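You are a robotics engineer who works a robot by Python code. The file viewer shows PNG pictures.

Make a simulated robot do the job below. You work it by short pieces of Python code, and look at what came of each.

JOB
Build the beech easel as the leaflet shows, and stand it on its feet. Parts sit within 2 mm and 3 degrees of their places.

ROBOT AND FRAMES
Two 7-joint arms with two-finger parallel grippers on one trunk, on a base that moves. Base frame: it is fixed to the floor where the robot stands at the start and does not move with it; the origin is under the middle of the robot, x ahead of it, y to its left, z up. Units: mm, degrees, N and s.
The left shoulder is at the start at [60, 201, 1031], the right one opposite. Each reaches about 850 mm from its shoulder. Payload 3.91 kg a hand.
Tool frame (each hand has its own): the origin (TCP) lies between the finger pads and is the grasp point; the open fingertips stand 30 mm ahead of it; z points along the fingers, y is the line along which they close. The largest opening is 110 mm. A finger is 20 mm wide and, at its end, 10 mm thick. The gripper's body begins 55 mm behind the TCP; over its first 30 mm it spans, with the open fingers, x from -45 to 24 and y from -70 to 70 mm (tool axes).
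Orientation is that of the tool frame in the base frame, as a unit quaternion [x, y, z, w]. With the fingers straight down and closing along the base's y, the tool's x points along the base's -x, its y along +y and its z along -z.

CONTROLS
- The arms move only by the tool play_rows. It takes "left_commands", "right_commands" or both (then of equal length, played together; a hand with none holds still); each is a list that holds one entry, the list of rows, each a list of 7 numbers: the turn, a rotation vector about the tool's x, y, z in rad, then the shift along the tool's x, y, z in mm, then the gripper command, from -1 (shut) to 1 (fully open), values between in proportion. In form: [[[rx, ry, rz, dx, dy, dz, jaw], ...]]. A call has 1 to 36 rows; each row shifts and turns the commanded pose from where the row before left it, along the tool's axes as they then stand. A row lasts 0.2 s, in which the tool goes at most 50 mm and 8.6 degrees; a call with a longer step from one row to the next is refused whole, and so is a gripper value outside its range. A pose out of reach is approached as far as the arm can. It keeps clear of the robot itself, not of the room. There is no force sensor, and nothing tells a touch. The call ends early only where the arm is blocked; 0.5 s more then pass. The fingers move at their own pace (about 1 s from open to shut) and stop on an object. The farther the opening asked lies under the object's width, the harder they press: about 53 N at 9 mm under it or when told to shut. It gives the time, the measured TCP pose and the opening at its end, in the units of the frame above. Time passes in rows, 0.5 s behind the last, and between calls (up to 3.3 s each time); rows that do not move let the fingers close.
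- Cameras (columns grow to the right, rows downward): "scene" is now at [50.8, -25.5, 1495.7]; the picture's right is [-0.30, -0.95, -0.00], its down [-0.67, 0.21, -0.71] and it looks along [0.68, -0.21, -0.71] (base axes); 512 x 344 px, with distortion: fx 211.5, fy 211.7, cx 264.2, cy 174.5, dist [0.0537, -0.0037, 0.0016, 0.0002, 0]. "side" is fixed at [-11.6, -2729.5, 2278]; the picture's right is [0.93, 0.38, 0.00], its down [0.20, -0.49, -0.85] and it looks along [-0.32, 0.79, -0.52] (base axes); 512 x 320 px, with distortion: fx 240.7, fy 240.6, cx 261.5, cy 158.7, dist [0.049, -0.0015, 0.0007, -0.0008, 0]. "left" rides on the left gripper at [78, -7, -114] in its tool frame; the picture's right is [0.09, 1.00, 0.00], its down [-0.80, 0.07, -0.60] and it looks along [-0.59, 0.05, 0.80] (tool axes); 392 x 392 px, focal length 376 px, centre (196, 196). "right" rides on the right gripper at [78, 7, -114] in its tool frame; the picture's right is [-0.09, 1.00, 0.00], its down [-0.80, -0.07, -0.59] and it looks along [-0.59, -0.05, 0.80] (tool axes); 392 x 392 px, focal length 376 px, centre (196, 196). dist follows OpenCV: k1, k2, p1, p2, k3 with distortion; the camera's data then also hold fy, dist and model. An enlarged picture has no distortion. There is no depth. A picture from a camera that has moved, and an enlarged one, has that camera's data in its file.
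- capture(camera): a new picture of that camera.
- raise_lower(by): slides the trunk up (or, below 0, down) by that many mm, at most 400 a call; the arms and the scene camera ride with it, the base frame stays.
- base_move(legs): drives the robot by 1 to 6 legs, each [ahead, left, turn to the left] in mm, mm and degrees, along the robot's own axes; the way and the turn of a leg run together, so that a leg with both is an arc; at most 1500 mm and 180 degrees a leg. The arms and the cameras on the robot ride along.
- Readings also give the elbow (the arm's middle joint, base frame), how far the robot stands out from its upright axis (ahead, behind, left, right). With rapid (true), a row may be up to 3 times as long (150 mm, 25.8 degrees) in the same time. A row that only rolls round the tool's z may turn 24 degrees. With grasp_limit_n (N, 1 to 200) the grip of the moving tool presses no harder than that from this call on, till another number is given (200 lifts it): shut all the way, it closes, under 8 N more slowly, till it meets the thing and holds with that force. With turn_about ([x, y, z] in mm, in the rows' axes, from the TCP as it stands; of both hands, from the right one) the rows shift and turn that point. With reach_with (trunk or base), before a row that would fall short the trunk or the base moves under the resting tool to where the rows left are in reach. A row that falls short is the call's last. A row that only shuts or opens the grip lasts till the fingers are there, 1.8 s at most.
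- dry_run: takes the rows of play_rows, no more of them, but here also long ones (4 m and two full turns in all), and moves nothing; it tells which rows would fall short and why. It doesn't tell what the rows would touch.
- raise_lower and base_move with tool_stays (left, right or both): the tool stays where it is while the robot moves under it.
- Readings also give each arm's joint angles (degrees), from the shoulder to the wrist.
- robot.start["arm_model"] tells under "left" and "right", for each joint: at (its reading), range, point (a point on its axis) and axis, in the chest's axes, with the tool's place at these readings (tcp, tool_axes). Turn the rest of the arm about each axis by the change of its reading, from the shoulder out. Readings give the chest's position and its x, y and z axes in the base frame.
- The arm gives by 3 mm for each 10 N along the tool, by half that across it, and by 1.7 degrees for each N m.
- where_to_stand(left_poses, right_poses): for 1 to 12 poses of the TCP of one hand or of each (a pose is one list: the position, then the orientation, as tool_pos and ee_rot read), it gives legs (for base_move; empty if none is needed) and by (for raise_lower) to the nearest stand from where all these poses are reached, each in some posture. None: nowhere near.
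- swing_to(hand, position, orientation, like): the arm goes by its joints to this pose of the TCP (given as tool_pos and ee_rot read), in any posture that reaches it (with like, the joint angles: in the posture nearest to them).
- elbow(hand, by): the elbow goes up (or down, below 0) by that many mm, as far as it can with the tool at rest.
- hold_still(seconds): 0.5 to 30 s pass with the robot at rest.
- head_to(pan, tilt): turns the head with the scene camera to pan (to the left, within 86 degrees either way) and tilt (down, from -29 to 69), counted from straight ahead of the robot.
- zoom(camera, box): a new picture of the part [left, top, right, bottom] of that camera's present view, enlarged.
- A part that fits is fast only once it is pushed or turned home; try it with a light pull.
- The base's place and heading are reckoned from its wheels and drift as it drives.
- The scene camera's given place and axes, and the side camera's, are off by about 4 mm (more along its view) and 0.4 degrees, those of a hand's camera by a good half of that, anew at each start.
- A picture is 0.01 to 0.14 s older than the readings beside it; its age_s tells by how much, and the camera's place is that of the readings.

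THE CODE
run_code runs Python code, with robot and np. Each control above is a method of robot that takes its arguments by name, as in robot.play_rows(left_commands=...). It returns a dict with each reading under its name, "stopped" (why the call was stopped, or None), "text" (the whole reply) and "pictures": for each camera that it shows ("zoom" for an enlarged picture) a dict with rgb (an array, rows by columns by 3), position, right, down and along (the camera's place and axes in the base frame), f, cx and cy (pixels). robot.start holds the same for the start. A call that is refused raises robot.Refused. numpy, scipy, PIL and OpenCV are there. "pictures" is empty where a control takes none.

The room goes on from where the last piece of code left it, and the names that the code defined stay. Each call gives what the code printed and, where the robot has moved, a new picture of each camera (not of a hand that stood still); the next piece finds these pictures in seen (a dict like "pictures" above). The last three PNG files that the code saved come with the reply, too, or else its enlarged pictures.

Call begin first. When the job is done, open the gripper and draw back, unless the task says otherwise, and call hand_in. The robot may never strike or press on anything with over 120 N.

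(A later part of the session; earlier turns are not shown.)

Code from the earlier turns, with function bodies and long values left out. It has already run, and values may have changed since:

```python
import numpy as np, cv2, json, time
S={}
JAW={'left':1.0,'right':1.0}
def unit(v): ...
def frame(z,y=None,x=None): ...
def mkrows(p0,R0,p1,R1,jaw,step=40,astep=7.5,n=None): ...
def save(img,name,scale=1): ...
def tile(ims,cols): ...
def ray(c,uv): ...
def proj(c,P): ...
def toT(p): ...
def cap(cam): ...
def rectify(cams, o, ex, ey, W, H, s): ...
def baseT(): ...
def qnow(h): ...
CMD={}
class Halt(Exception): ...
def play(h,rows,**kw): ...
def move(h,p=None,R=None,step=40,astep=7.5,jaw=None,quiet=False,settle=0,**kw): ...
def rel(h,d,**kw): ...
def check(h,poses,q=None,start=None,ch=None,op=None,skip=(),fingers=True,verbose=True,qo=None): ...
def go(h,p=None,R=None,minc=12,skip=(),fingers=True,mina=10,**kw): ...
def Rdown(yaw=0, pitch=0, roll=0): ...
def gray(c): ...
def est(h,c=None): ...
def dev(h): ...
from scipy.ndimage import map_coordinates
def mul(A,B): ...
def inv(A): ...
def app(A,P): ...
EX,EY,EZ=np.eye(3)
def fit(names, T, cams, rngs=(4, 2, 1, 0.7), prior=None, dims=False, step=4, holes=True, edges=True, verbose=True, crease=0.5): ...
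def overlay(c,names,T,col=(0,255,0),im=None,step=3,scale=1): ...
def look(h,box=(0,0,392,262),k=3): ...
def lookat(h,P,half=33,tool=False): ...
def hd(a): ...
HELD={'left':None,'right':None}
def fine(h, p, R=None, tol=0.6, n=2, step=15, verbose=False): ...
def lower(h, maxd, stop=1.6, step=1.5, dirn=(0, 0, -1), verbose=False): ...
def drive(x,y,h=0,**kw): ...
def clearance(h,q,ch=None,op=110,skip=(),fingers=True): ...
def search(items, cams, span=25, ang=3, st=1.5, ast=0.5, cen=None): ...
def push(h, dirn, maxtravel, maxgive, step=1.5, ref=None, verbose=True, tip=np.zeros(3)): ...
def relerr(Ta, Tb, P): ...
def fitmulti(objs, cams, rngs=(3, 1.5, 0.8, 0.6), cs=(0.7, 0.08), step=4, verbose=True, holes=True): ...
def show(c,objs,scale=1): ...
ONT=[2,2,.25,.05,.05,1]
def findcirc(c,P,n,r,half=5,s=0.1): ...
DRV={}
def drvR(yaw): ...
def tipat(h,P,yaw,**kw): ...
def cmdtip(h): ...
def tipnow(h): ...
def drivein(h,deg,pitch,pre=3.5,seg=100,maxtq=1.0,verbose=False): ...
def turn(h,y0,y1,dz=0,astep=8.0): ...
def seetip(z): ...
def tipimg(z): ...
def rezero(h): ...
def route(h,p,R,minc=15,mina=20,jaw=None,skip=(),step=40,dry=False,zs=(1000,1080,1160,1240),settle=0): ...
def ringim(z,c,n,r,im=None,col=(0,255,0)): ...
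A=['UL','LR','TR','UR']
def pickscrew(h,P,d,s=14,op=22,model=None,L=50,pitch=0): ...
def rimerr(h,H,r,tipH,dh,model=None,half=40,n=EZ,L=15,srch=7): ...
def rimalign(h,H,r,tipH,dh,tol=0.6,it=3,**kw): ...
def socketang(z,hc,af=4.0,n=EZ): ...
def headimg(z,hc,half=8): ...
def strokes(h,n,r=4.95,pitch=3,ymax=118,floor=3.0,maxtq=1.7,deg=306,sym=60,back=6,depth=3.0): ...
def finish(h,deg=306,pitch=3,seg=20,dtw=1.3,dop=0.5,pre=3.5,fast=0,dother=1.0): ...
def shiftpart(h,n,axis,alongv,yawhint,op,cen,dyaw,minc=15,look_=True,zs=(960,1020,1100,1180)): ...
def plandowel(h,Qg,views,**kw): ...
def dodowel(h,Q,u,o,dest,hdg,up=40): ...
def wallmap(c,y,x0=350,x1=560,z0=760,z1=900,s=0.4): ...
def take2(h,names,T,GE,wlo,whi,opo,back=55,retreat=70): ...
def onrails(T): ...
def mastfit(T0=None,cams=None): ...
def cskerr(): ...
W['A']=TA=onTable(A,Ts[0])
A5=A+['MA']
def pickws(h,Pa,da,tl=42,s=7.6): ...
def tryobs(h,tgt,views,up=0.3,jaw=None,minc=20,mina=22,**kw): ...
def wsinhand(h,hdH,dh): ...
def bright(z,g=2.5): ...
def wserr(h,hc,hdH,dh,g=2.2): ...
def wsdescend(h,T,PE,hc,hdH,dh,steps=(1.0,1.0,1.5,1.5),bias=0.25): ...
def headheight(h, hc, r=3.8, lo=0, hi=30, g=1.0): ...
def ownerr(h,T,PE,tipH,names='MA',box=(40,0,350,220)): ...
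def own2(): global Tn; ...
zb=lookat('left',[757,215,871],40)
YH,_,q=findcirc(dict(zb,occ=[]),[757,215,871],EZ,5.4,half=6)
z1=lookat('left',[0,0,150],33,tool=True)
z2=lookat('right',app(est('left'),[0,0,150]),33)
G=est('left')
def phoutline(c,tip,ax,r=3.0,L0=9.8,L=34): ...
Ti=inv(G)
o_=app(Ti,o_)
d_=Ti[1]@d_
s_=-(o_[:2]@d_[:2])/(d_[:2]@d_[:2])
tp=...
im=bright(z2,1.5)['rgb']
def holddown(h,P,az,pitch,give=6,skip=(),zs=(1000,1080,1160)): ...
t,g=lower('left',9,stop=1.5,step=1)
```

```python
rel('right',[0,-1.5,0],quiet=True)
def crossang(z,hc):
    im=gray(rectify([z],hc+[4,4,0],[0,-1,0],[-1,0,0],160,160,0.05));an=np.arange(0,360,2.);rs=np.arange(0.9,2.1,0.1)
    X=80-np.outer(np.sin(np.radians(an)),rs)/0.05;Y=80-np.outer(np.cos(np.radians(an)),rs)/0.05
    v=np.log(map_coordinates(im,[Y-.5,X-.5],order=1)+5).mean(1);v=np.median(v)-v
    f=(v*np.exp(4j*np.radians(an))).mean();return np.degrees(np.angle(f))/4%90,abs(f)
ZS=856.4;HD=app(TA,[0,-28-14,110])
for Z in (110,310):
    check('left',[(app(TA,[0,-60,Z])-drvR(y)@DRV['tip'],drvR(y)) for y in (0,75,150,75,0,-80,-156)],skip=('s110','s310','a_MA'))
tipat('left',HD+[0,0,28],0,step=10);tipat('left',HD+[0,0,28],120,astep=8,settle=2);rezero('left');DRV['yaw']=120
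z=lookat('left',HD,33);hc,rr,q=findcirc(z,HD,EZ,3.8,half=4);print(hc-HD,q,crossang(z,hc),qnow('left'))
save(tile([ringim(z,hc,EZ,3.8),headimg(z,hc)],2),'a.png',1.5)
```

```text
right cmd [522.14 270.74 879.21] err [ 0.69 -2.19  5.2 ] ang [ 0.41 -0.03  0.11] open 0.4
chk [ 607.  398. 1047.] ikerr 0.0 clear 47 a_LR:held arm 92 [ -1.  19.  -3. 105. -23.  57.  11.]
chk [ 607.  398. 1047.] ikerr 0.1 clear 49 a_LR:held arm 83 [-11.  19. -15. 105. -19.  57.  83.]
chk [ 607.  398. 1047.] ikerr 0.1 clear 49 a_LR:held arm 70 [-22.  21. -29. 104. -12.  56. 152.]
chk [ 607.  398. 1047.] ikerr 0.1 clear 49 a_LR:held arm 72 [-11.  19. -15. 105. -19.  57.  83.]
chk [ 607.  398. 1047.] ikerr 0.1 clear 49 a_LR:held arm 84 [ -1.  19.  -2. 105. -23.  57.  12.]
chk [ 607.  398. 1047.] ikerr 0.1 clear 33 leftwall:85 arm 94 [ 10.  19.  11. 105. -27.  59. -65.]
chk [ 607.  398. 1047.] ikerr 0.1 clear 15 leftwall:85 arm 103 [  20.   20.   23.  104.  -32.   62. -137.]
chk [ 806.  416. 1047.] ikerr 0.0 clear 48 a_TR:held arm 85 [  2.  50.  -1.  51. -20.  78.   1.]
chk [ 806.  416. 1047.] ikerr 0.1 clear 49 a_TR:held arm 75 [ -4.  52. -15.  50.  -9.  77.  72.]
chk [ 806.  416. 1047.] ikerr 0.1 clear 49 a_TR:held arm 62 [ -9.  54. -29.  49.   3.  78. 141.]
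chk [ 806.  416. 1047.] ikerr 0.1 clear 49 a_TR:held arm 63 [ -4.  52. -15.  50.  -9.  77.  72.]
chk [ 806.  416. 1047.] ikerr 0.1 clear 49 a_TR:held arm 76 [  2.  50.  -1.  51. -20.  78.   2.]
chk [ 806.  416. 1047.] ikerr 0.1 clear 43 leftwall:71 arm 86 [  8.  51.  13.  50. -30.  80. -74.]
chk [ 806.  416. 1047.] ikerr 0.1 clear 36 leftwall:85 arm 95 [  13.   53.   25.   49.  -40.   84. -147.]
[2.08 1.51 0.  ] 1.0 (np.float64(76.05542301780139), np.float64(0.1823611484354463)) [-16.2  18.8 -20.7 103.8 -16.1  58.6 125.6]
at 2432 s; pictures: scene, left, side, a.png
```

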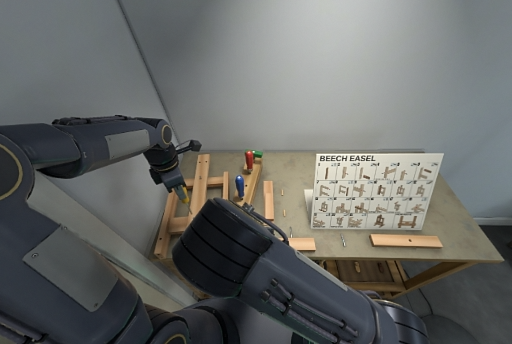

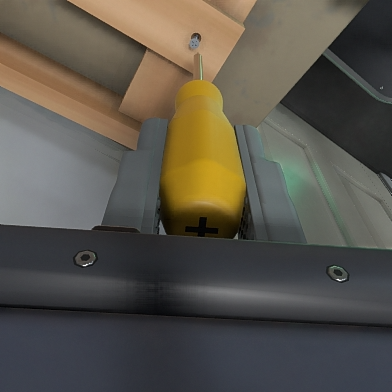

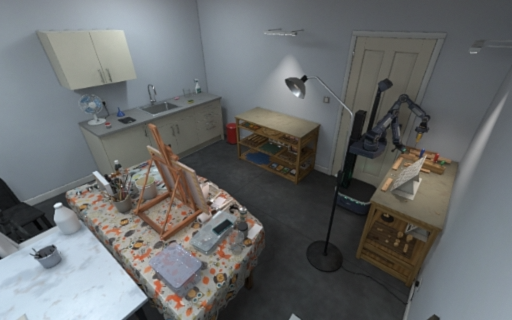

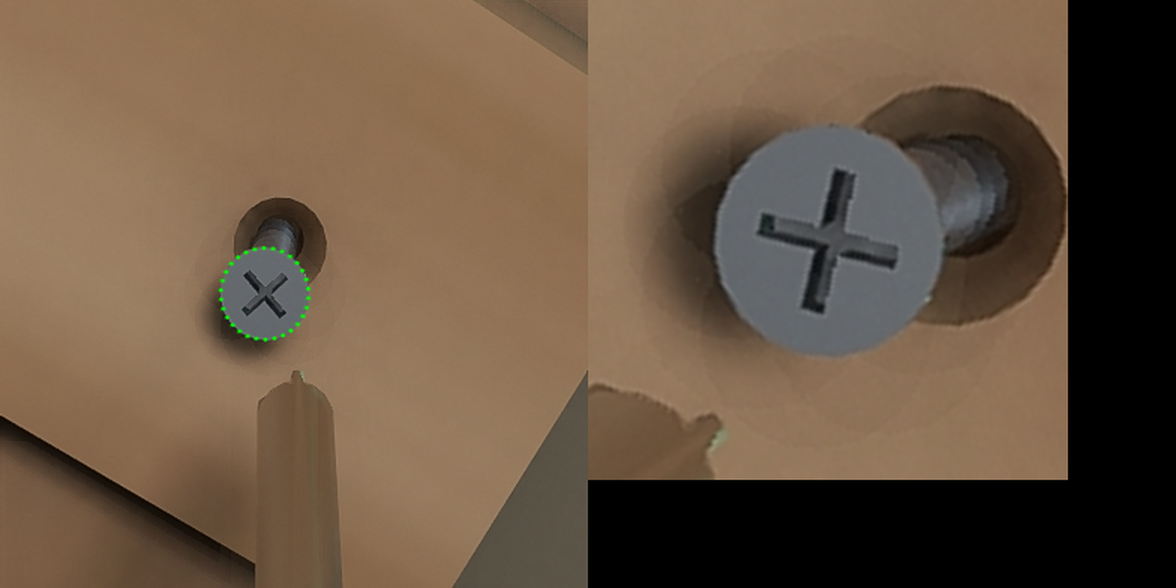

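```python
HD=hc;turn('left',120,76);DRV['yaw']=76
tipat('left',cmdtip('left')+(HD+[0,0,9]-tipnow('left')),76,step=8,settle=2);rezero('left')
def centreon(h,HD,r,up=2.0,tol=0.4,n=5):
    z=lookat(h,HD,33);tp,sc=seetip(z)
    if sc>0.2 and np.linalg.norm(tp-DRV['tip'])<1.5: DRV.update(tip=tp,ax=unit(tp))
    hc,rr,q=findcirc(z,HD,EZ,r,half=4)
    if q<0.35: DRV['z']=z;raise Halt('head not found')
    tipat(h,cmdtip(h)+hc-app(z['tool'],DRV['tip'])+[0,0,up],DRV['yaw'],step=4,settle=1)
    for i in range(n):
        z=lookat(h,hc,33);h2,rr,q=findcirc(z,hc,EZ,r,half=2.5);e=h2-app(z['tool'],DRV['tip'])
        if q<0.3: DRV['z']=z;raise Halt('head not found near')
        if np.linalg.norm(e[:2])<tol:break
        rel(h,[e[0]*0.7,e[1]*0.7,0],quiet=True,settle=1)
    DRV['z']=z;DRV['hc']=h2;return h2,e,q,i,sc
print(centreon('left',HD,3.8));z=DRV['z'];HD=DRV['hc']
a,g=push('left',[0,0,-1],8,3,step=1.0,tip=DRV['tip']);print('depth',HD[2]-tipnow('left')[2])
save(tile([ringim(z,HD,EZ,3.8),lookat('left',HD,33)],2),'a.png',2)
```

```text
(array([609.44, 400.14, 870.4 ]), array([-0.38,  0.12, -2.59]), 0.7291666666666666, 2, np.float64(0.2587776507806375))
cmd/went/give/side/ang: 1.0 1.1 -0.1 0.5 0.4 | 2.0 2.6 -0.6 1.5 0.5 | 3.0 3.6 -0.6 0.7 0.6 | 4.0 4.7 -0.7 1.0 0.6 | 5.0 5.3 -0.3 1.4 0.5 | 6.0 6.7 -0.7 0.9 0.6 | 7.0 6.5 0.5 0.6 0.5 | 8.0 6.8 1.2 1.2 0.5 | 9.0 6.7 2.3 1.1 0.4 | 10.0 6.8 3.2 0.6 0.6
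depth 4.051027940591553
at 2442 s; pictures: scene, left, side, a.png
```

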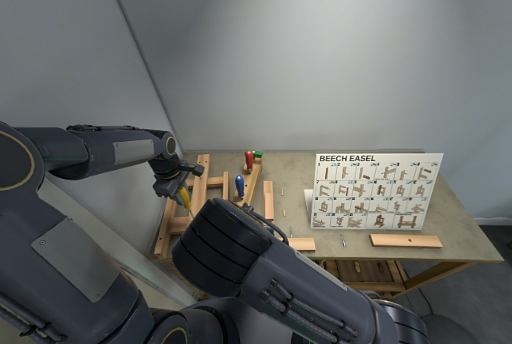

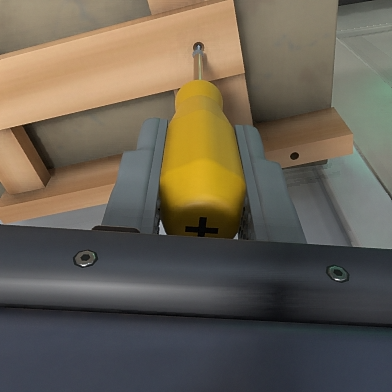

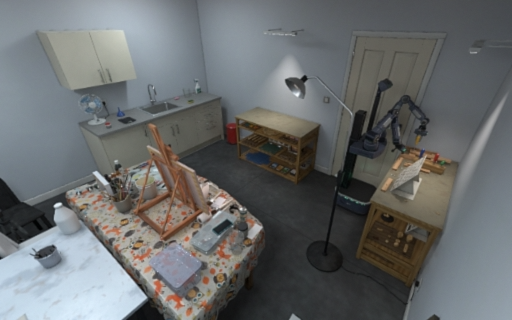

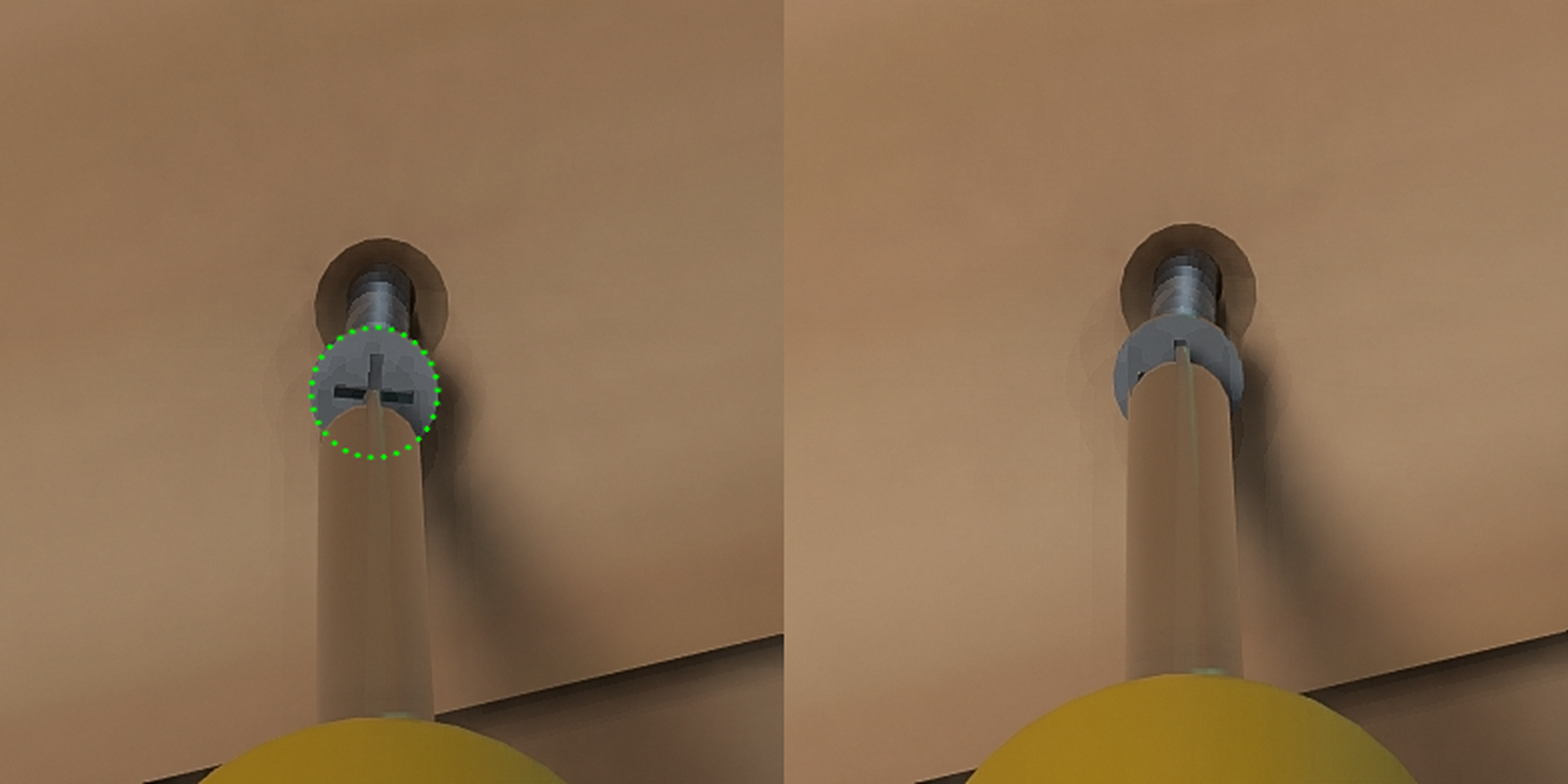

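```python
drivein('left',194,1.8,pre=5,seg=50,maxtq=1.5,verbose=True);print(S['stands out'],qnow('left'),S['left_opening'])
save(lookat('left',HD,33)['rgb'],'a.png',2)
```

```text
left cmd [ 609.08  400.32 1020.39] err [ 0.63 -0.01  5.18] ang [-0.32  0.07  0.38] open 26.6
    yaw 26 tipz 866.7 give 5.6 twist 0.14 other 0.14
    yaw -24 tipz 866.1 give 5.2 twist 0.41 other 0.12
    yaw -74 tipz 866.1 give 5.5 twist 0.53 other 0.14
    yaw -118 tipz 866.0 give 5.7 twist 0.33 other 0.15
  turned 194 sank 0.5 tip [608.84 400.25 866.04] give 5.7 twist 0.33 other 0.15 J7 -98.6
[492.0, 287.0, 426.0, 291.0] [ 21.3  22.7  22.6 105.5 -33.3  58.5 -98.6] 26.6
at 2447 s; pictures: scene, left, side, a.png
```

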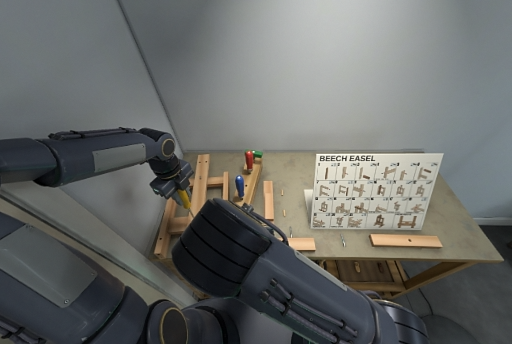

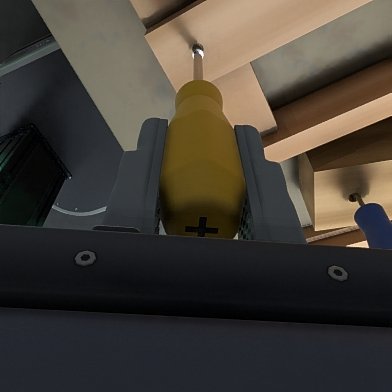

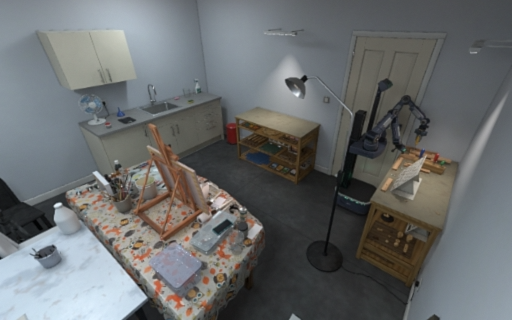

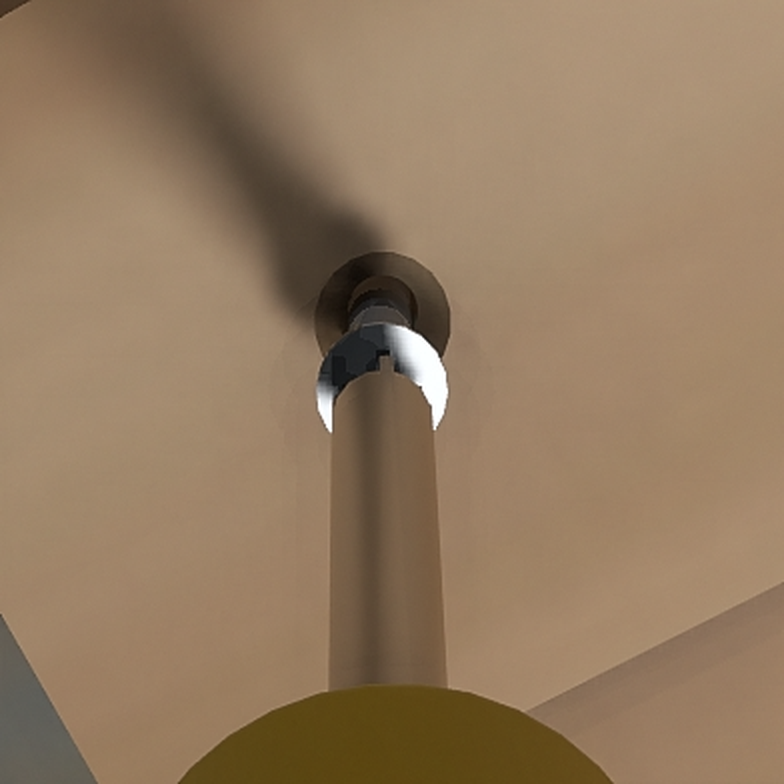

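```python
print('elbow',toT(S['left_elbow']),clearance('left',qnow('left'),skip=('s110','a_MA','a_LR')),dev('left'))
e,a=dev('left');rel('left',[0,0,e[2]+16],step=5,quiet=True)
turn('left',DRV['yaw'],40,astep=15);DRV['yaw']=40;print(S['stands out'],toT(S['left_elbow']))
rel('left',[0,0,60],quiet=True)
rel('right',[-1,-1,8],step=4,quiet=True);rel('right',[-10,-10,60],quiet=True);print(S['stands out'],toT(S['right_elbow']))
print(toT(S['left_tool_pos']),toT(S['right_tool_pos']))
cs_=cap('scene');save(cs_['rgb'],'a.png',2)
```

```text
elbow [ 359.23  488.6  1394.4 ] (8.305677774781316, 'leftwall:85') (array([0.23, 0.59, 5.66]), array([-0.24,  0.17,  0.33]))
[485.0, 287.0, 373.0, 291.0] [ 349.94  445.16 1421.3 ]
[486.0, 287.0, 374.0, 289.0] [ 300.62  137.32 1385.9 ]
[ 610.98  400.86 1100.7 ] [511.84 258.   948.4 ]
at 2454 s; pictures: scene, right, left, side, a.png
```

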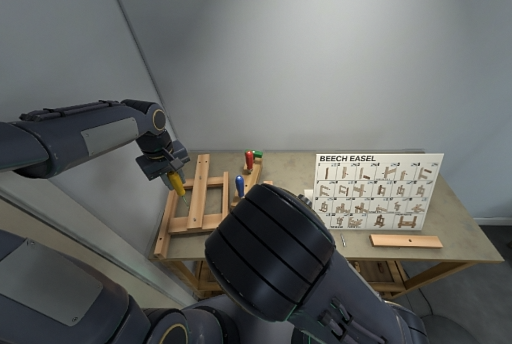

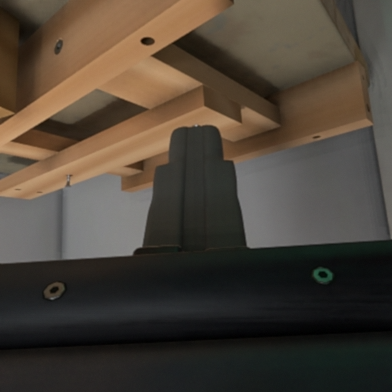

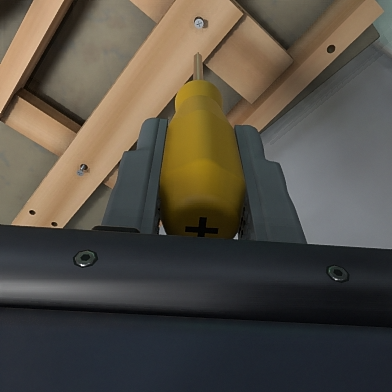

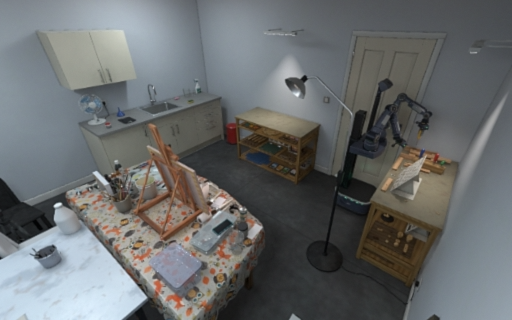

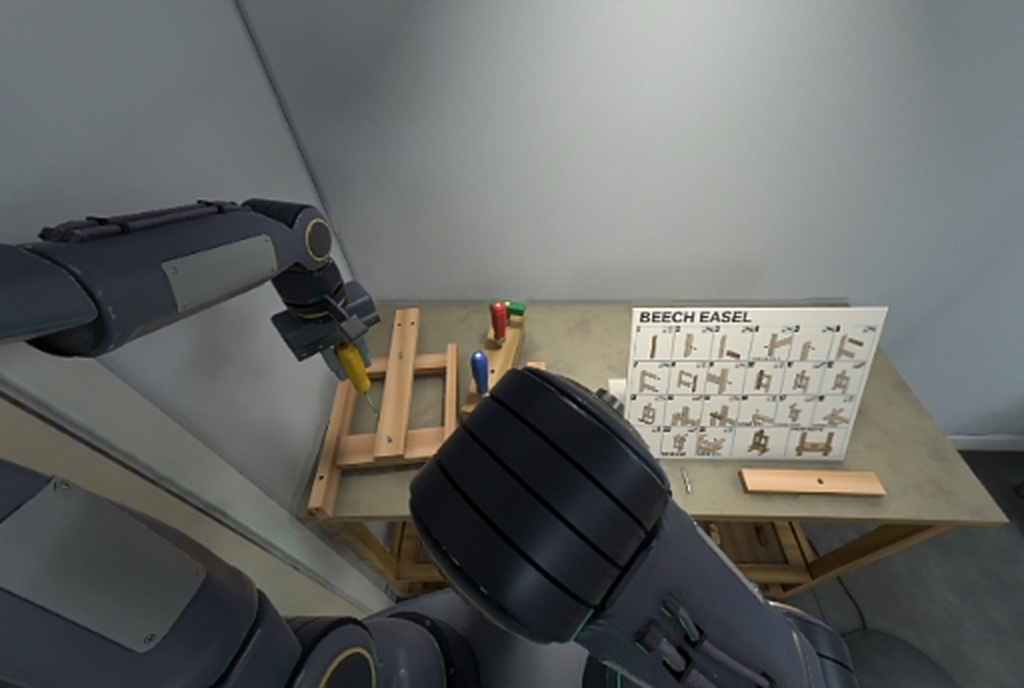

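```python
b=baseT();drive(b[0]+3,b[1]-70,b[2])
cl=look('left',k=2);cl['occ']=cl['occ']+[(cl['tool'],np.array([-16,-16,-35.]),np.array([16,16,75.]))]
D=search([(A5,TA)],[cl],span=9,ang=1.5)
Tn=fit(A5,mul(D,TA),[cl],rngs=(2,1,.7),prior=[3,3,.5,.05,.05,.5]);print(relerr(Tn,TA,[0,0,200]))
save(overlay(cl,A5,Tn),'a.png',1.5)
```

```text
base [178.73  67.63  -0.3 ] None [486.0, 287.0, 373.0, 289.0]
search 0.0 [0. 0. 0.]
fit ['UL', 'LR', 'TR', 'UR', 'MA'] d [ 0.34  0.6  -1.49 -0.04 -0.01  0.07] sd [0.05 0.04 0.1  0.04 0.04 0.02] n 488 med 0.26 inl 0.63 
(array([ 0.34,  0.57, -1.49]), array([-0.04, -0.01,  0.07]))
at 2455 s; pictures: scene, right, left, side, a.png
```

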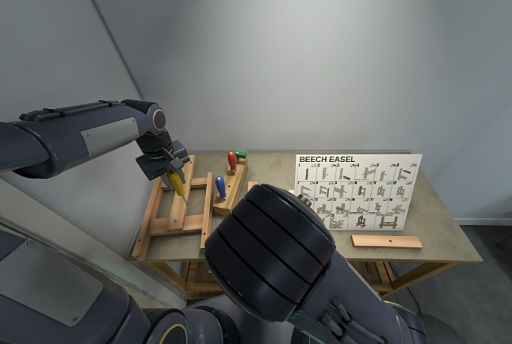

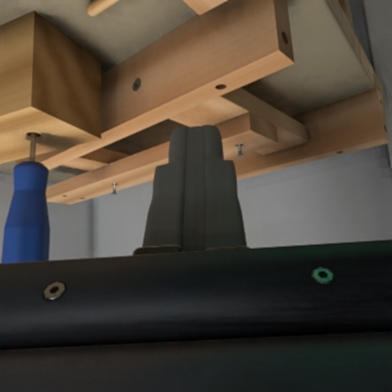

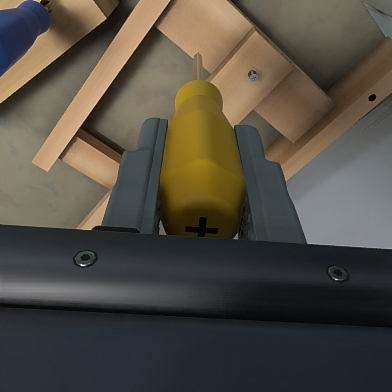

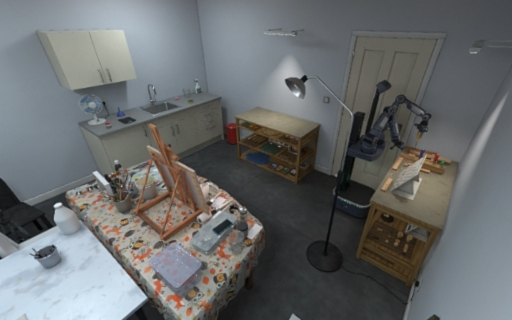

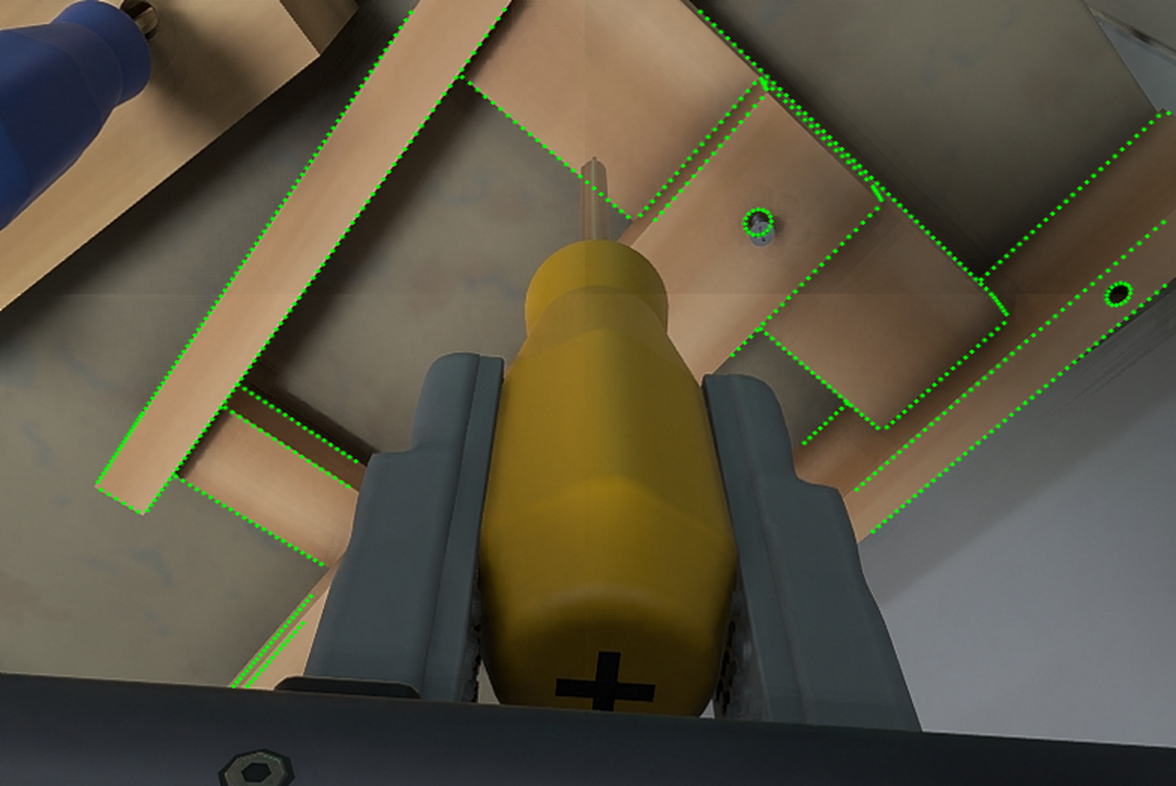

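```python
cl=look('left',k=3);cl['occ']=cl['occ']+[(cl['tool'],np.array([-17,-17,-35.]),np.array([17,17,75.]))]
Ts,cs=fitmulti([(A,TA,ONT),('MA',TA,ONT)],[cl],rngs=(3,2,1,.7,.5),cs=(1.0,0.08))
print(relerr(Ts[1],Ts[0],[[0,-10,110],[0,-10,310]]));save(show(cs[0],[(A,Ts[0]),('MA',Ts[1])]),'a.png')
```

```text
obj ['UL', 'LR', 'TR', 'UR'] d [ 0.55  1.01 -0.1  -0.03 -0.01  0.02] n 362 med 0.13 inl 0.83
  obj ['MA'] d [-0.95 -0.3   0.01  0.    0.   -0.33] n 111 med 0.04 inl 0.90
  cams [[0.1, -0.18, 1.37, 0.08, -0.0, -0.0]]
(array([[-1.58, -0.37,  0.12],
       [-1.47, -1.6 ,  0.09]]), array([ 0.03,  0.01, -0.35]))
at 2455 s; pictures: a.png
```

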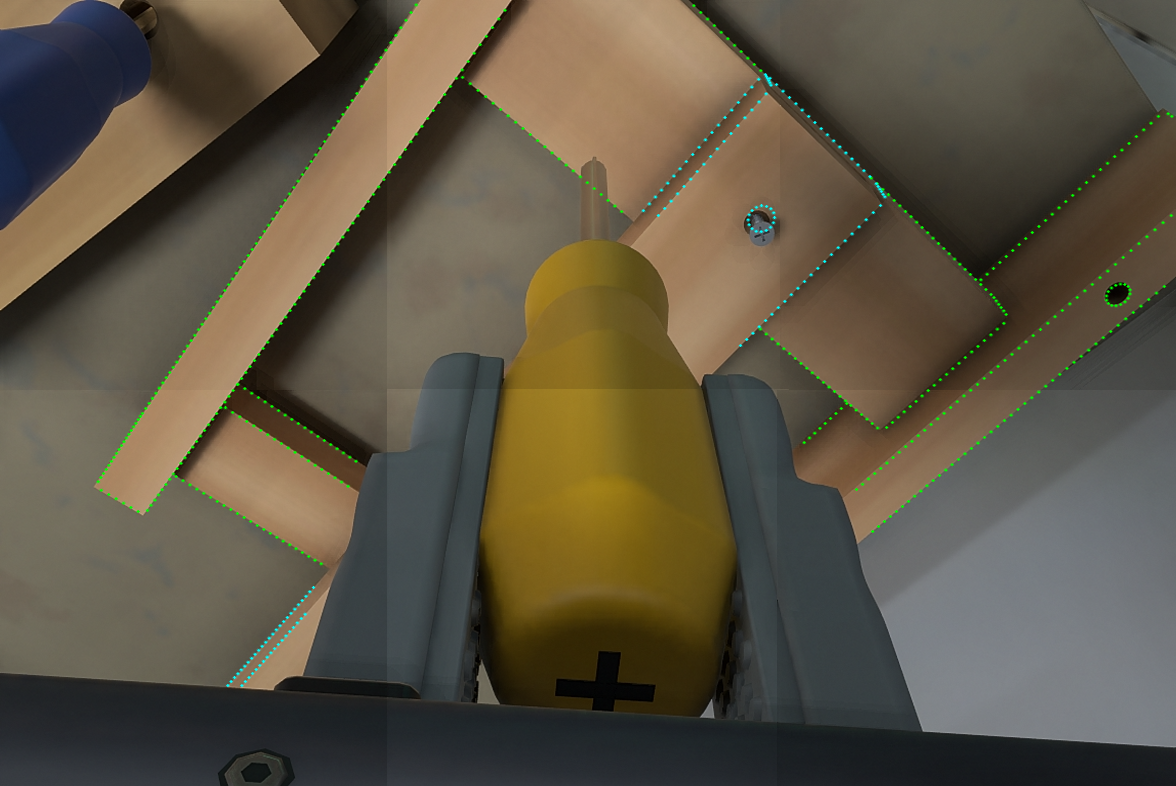

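```python
def heads(h='right',Zs=(110,310),g=1.8,hi=20):
    ims=[];out=[]
    for Z in Zs:
        H=app(TA,[0,-28,Z]);z=lookat(h,H+[0,0,6],33);zb=dict(bright(z,g),occ=[])
        ims.append(zb['rgb']);out.append(z)
    save(tile(ims,2),'a.png',2);return out
zz=heads()
for z,Z in zip(zz,(110,310)):
    H=app(TA,[0,-28,Z]);print(Z,[ (proj(z,H+EZ*s)*2).round().tolist() for s in (0,10,13,16)])
```

```text
110 [[386.0, 325.0], [396.0, 439.0], [399.0, 473.0], [402.0, 508.0]]
310 [[390.0, 341.0], [392.0, 428.0], [392.0, 454.0], [392.0, 480.0]]
at 2455 s; pictures: a.png
```

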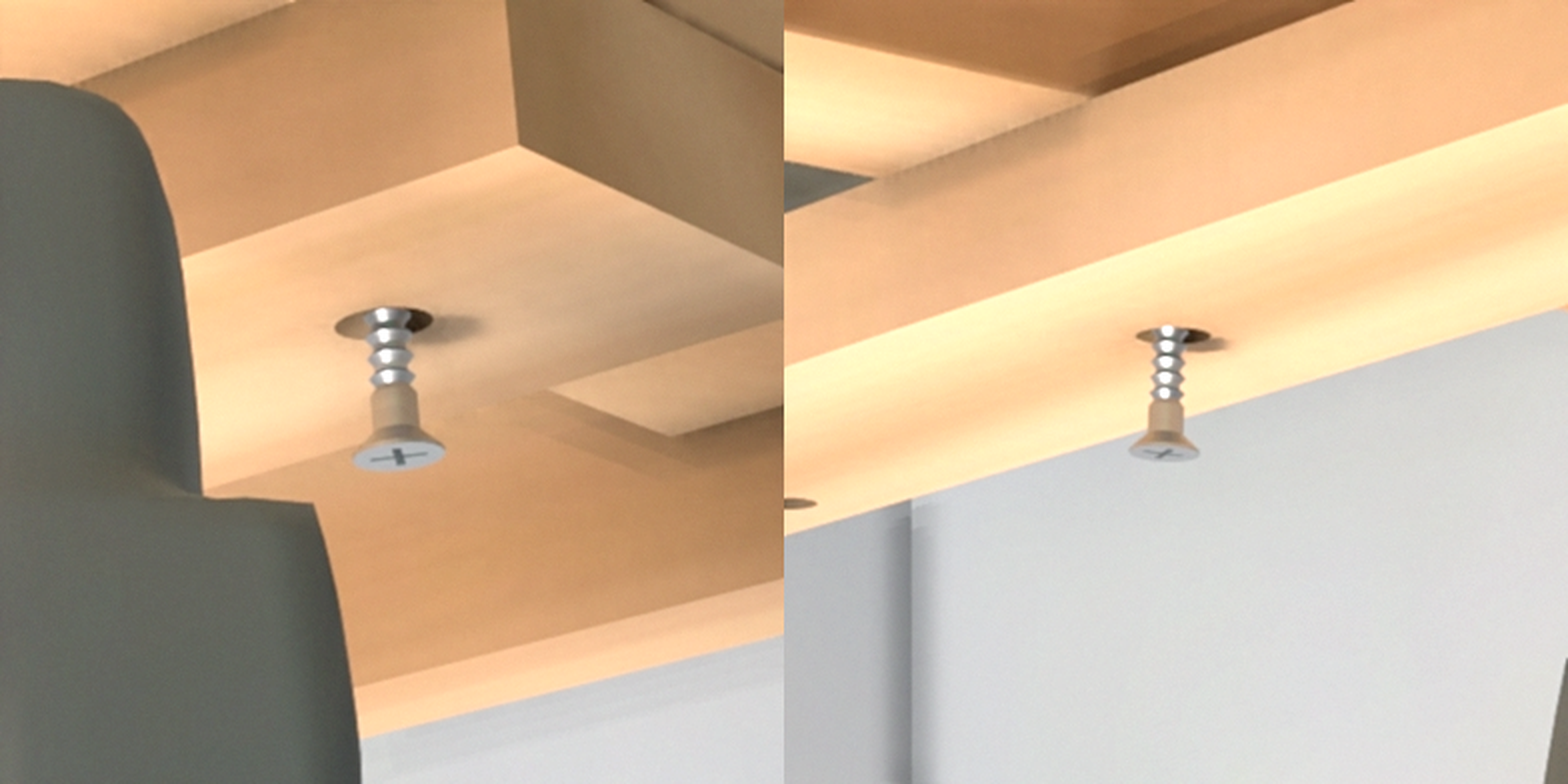

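```python
code='''
def phlift(h,up=16):
    e,a=dev(h)
    if a[2]>0.6: turn(h,DRV['yaw'],DRV['yaw']+a[2]);DRV['yaw']+=a[2]
    HD=tipnow(h)+[0,0,PHD]
    move(h,CMD[h][0]+[0,0,e[2]+PHD+up],step=6,quiet=True);return HD
def phengage(h,HD,ymax=158,guess=None,tries=3):
    g=DRV['yaw'] if guess is None else guess;y=g+np.floor((ymax-g)/90)*90
    turn(h,DRV['yaw'],y,astep=23) if abs(y-DRV['yaw'])>0.5 else None;DRV['yaw']=y
    for t in range(tries):
        play(h,[[0,0,0,0,0,0,JAW[h]]]*2);rezero(h)
        z=lookat(h,HD,33);hc,rr,q=findcirc(z,HD,EZ,3.8,half=4)
        if q<0.4: DRV['z']=z;raise Halt('head not found (high)')
        an,st=crossang(z,hc);y=DRV['yaw']+(an-DRV['yaw']+45)%90-45
        if y>ymax+5: y-=90
        if st>0.03 and abs(y-DRV['yaw'])>1: turn(h,DRV['yaw'],y,astep=15);DRV['yaw']=y;play(h,[[0,0,0,0,0,0,JAW[h]]])
        hc,e,q,i,sc=centreon(h,hc,3.8)
        move(h,CMD[h][0]+[0,0,e[2]-PHD-2.5],step=2,quiet=True,settle=2)
        d=hc[2]-tipnow(h)[2];w=0
        if d<PHD-1.0:
            w=1;y=DRV['yaw'];P=cmdtip(h)
            for dx,dy,da in [(1,0,6),(0,1,0),(-1,0,-6),(0,-1,0),(0,0,0)]:tipat(h,P+[dx*1.0,dy*1.0,0],y+da)
            play(h,[[0,0,0,0,0,0,JAW[h]]]);d=hc[2]-tipnow(h)[2]
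        print('   engage %d cross %.0f (%.2f) yaw %.0f n %d e'%(t,an,st,DRV['yaw'],i),e[:2],'wiggle',w,'depth %.1f'%d)
        if d>=PHD-1.1: return hc
        rel(h,[0,0,dev(h)[0][2]+d+16],quiet=True)
    raise Halt('not engaged')
def phdrive(h,deg,pre=5,seg=140,maxtw=2.5):
    y=DRV['yaw'];z0=tipnow(h)[2];play(h,mkrows(*CMD[h],CMD[h][0]+[0,0,dev(h)[0][2]-pre],CMD[h][1],JAW[h]));done=0
    while done<deg-1e-6:
        s=min(seg,deg-done);turn(h,y,y-s,dz=-1.8*s/360+min(0,dev(h)[0][2]-pre)*0.7,astep=15);y-=s;done+=s;DRV['yaw']=y
        e,a=dev(h)
        if a[2]>maxtw or baseT()[1]+S['stands out'][2]>545:break
    print('  turned %.0f sank %.1f head %.1f give %.1f twist %.2f J7 %.0f out %.0f open %.1f'%(done,z0-tipnow(h)[2],tipnow(h)[2]+PHD-ZS,e[2],a[2],qnow(h)[6],baseT()[1]+S['stands out'][2],S[h+'_opening']))
    return done
def phstrokes(h,n,ymin=-125,floor=1.5,pre=5):
    for i in range(n):
        HD=phlift(h);phengage(h,HD,guess=DRV['yaw']+3)
        left=tipnow(h)[2]+PHD-ZS;d=min(DRV['yaw']-ymin,np.floor((left-floor)/1.8*360))
        if d<25: print('near the end',left);return
        if phdrive(h,d,pre)<DRV['yaw']+d-ymin-1: return
'''
exec(code);open('/workdir/lib55.py','w').write(code);PHD=2.3
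holddown('right',app(TA,[110,-28,22]),58,42,give=6)
HD=app(TA,[0,-28-13.5,310])
go('left',HD+[0,0,30]-drvR(40)@DRV['tip'],drvR(40),skip=('s310','s110'),minc=8,quiet=True);tipat('left',HD+[0,0,17],40,step=8)
HD=phengage('left',HD,guess=60);phdrive('left',DRV['yaw']+125)
z=lookat('right',HD,33);save(tile([lookat('left',HD,33),bright(z,1.8)],2),'a.png',2)
```

```text
touch at 2.5295983976996013
(array([ 0.4 , -1.38,  2.06]), array([0.  , 0.04, 0.11]))
   engage 0 cross 23 (0.16) yaw 113 n 4 e [ 0.52 -0.27] wiggle 0 depth 3.1
  turned 238 sank 0.6 head 12.1 give 5.6 twist 0.43 J7 -123 out 510 open 26.6
at 2477 s; pictures: scene, right, left, side, a.png
```

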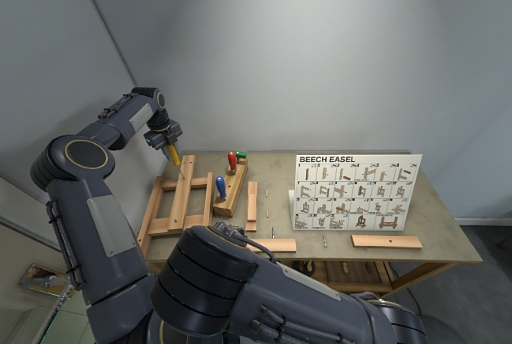

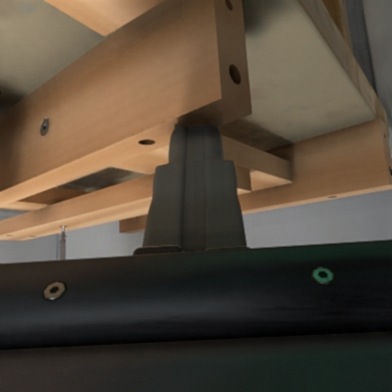

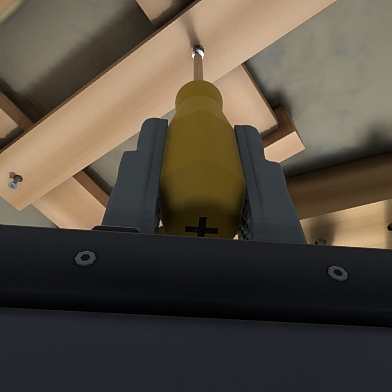

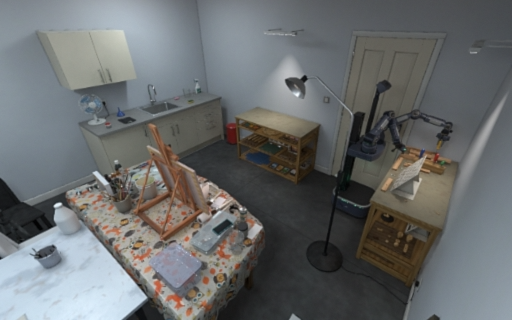

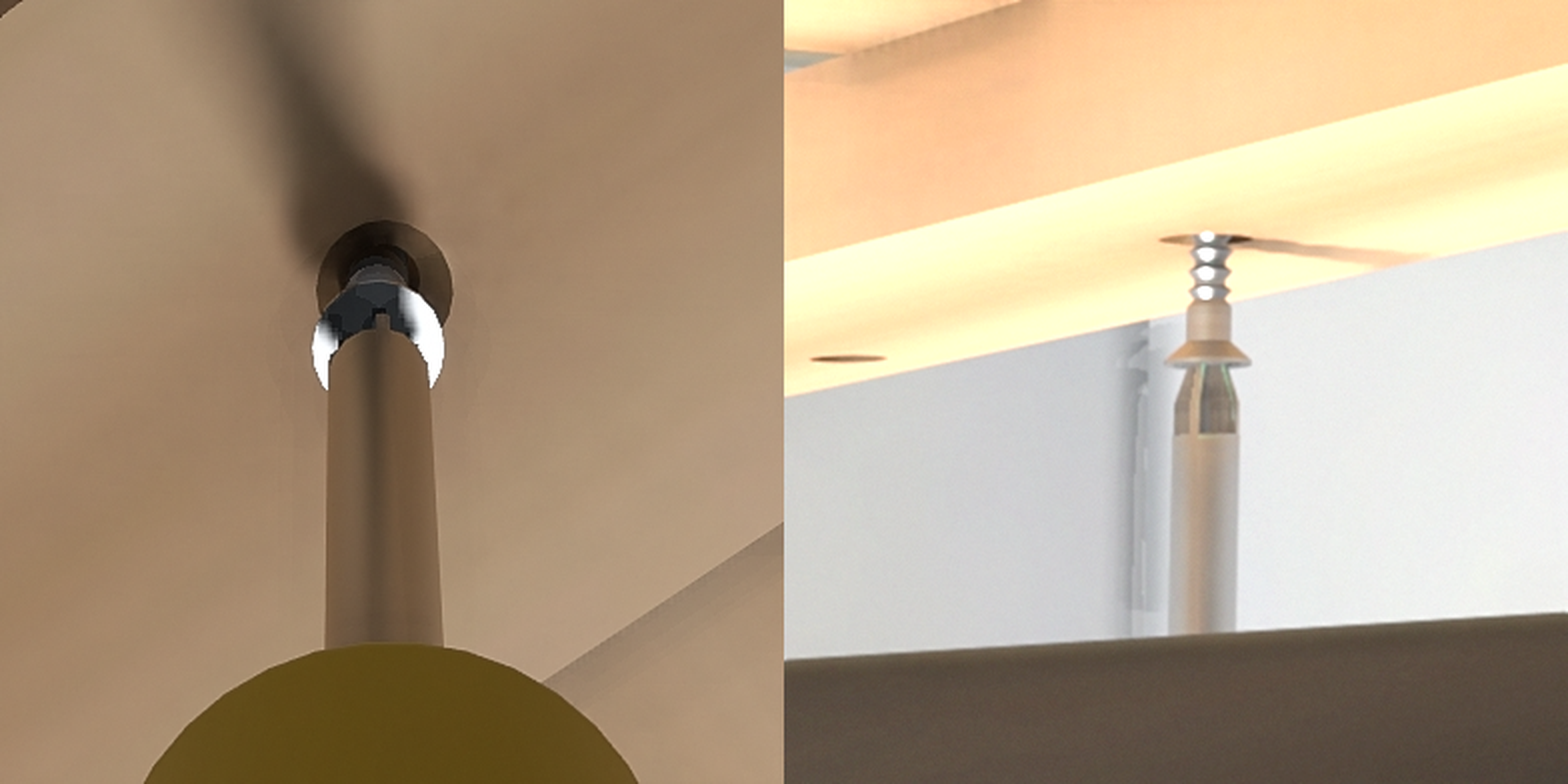

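```python
rel('right',hd(58)*0.6-EZ*4,step=2,quiet=True,settle=1);print(dev('right'))
PHD=2.0
phstrokes('left',4)
z=lookat('right',HD,33);save(tile([lookat('left',HD,33),bright(z,1.8)],2),'a.png',2)
```

```text
right cmd [522.49 273.39 879.07] err [ 0.05 -1.09  5.65] ang [ 0.2  -0.07 -0.03] open 0.4
(array([ 0.05, -1.09,  5.65]), array([ 0.2 , -0.07, -0.03]))
   engage 0 cross 59 (0.18) yaw 148 n 4 e [-0.64  0.33] wiggle 0 depth 1.6
  turned 273 sank 2.6 head 9.2 give 4.8 twist 0.41 J7 -123 out 512 open 26.6
   engage 0 cross 58 (0.17) yaw 148 n 3 e [0.01 0.32] wiggle 0 depth 1.6
  turned 273 sank 1.3 head 8.4 give 5.3 twist 0.31 J7 -123 out 514 open 26.6
   engage 0 cross 58 (0.18) yaw 148 n 0 e [-0.37  0.02] wiggle 0 depth 1.1
  turned 273 sank 1.1 head 8.2 give 5.8 twist 0.52 J7 -122 out 512 open 26.6
   engage 0 cross 58 (0.18) yaw 148 n 1 e [ 0.13 -0.11] wiggle 0 depth 3.2
  turned 273 sank 0.8 head 6.2 give 5.6 twist 0.70 J7 -122 out 513 open 26.6
at 2532 s; pictures: scene, left, side, a.png
```

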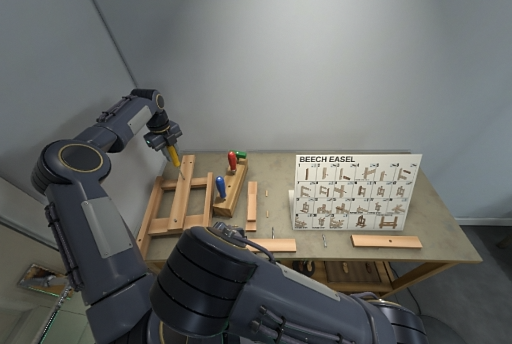

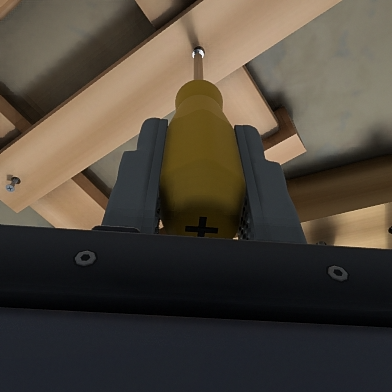

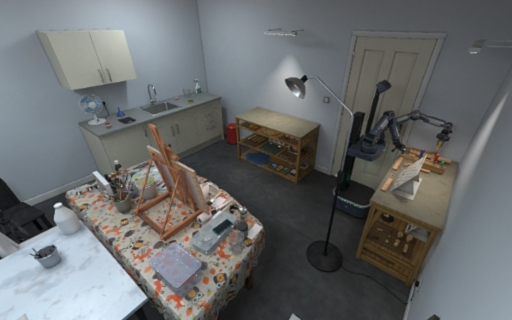

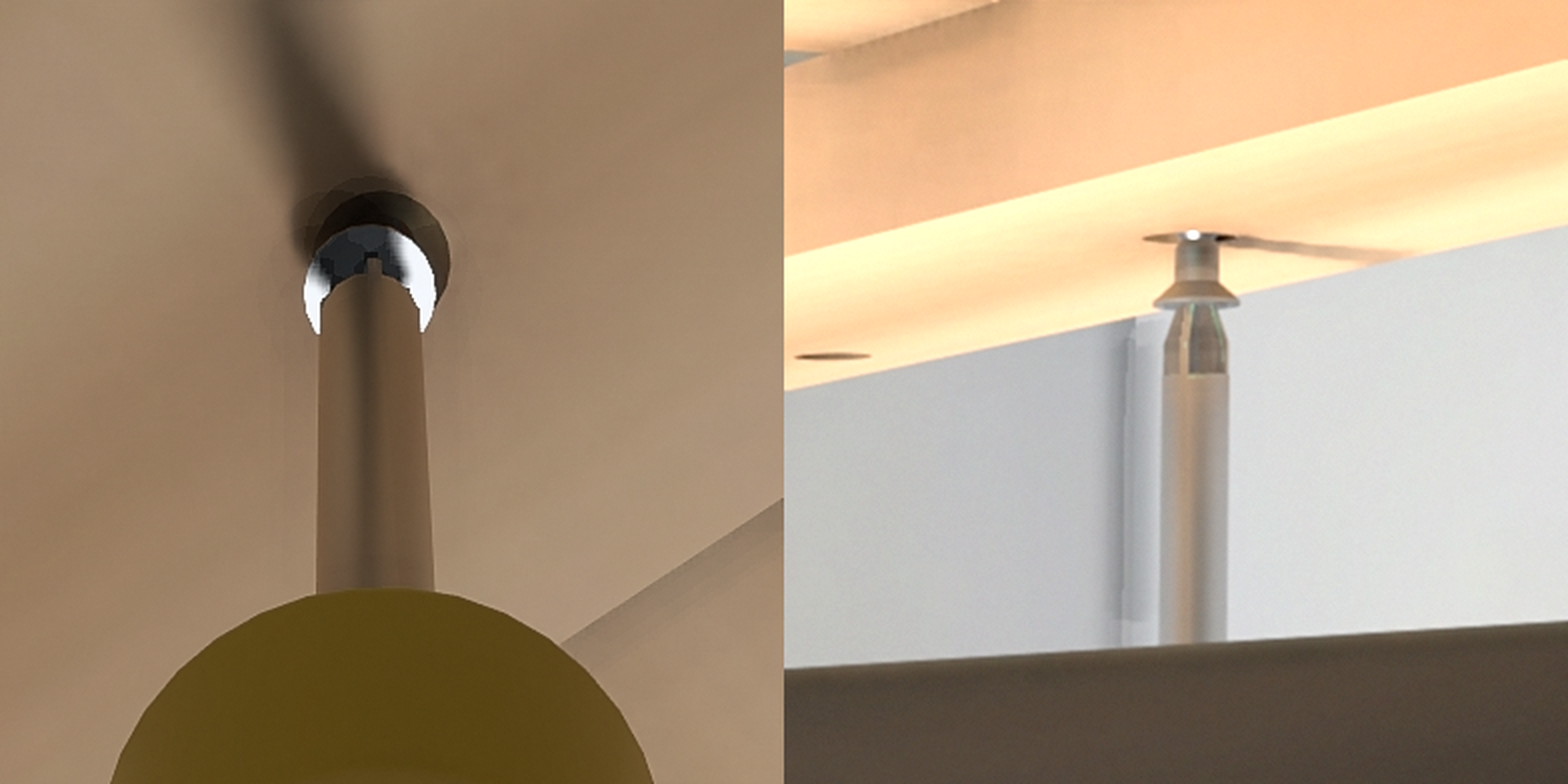

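```python
phstrokes('left',3,floor=1.6)
z=bright(lookat('right',HD,33),1.8);H310=phlift('left',up=30)
turn('left',DRV['yaw'],20,astep=23);DRV['yaw']=20
HD=app(TA,[0,-28-11.8,110])+[1,1,0]
go('left',HD+[0,0,25]-drvR(20)@DRV['tip'],drvR(20),skip=('s310','s110'),minc=8,quiet=True);tipat('left',HD+[0,0,17],20,step=8)
HD=phengage('left',HD,guess=62);phdrive('left',DRV['yaw']+120)
save(tile([z,lookat('left',HD,33)],2),'a.png',2)
```

```text
engage 0 cross 59 (0.18) yaw 149 n 1 e [-0.22 -0.31] wiggle 0 depth 2.3
  turned 274 sank 1.1 head 4.8 give 5.3 twist 0.67 J7 -122 out 513 open 26.6
   engage 0 cross 59 (0.18) yaw 149 n 2 e [-0.06 -0.08] wiggle 0 depth 1.4
  turned 274 sank 2.0 head 3.2 give 5.1 twist 0.74 J7 -121 out 513 open 26.6
   engage 0 cross 59 (0.19) yaw 149 n 4 e [-0.28  0.39] wiggle 0 depth 2.9
  turned 191 sank 0.3 head 2.3 give 6.0 twist 0.65 J7 -41 out 501 open 26.6
   engage 0 cross 67 (0.15) yaw 157 n 0 e [-0.17  0.2 ] wiggle 0 depth 1.9
  turned 277 sank 1.3 head 10.6 give 5.1 twist 0.58 J7 -106 out 538 open 26.6
at 2592 s; pictures: scene, left, side, a.png
```

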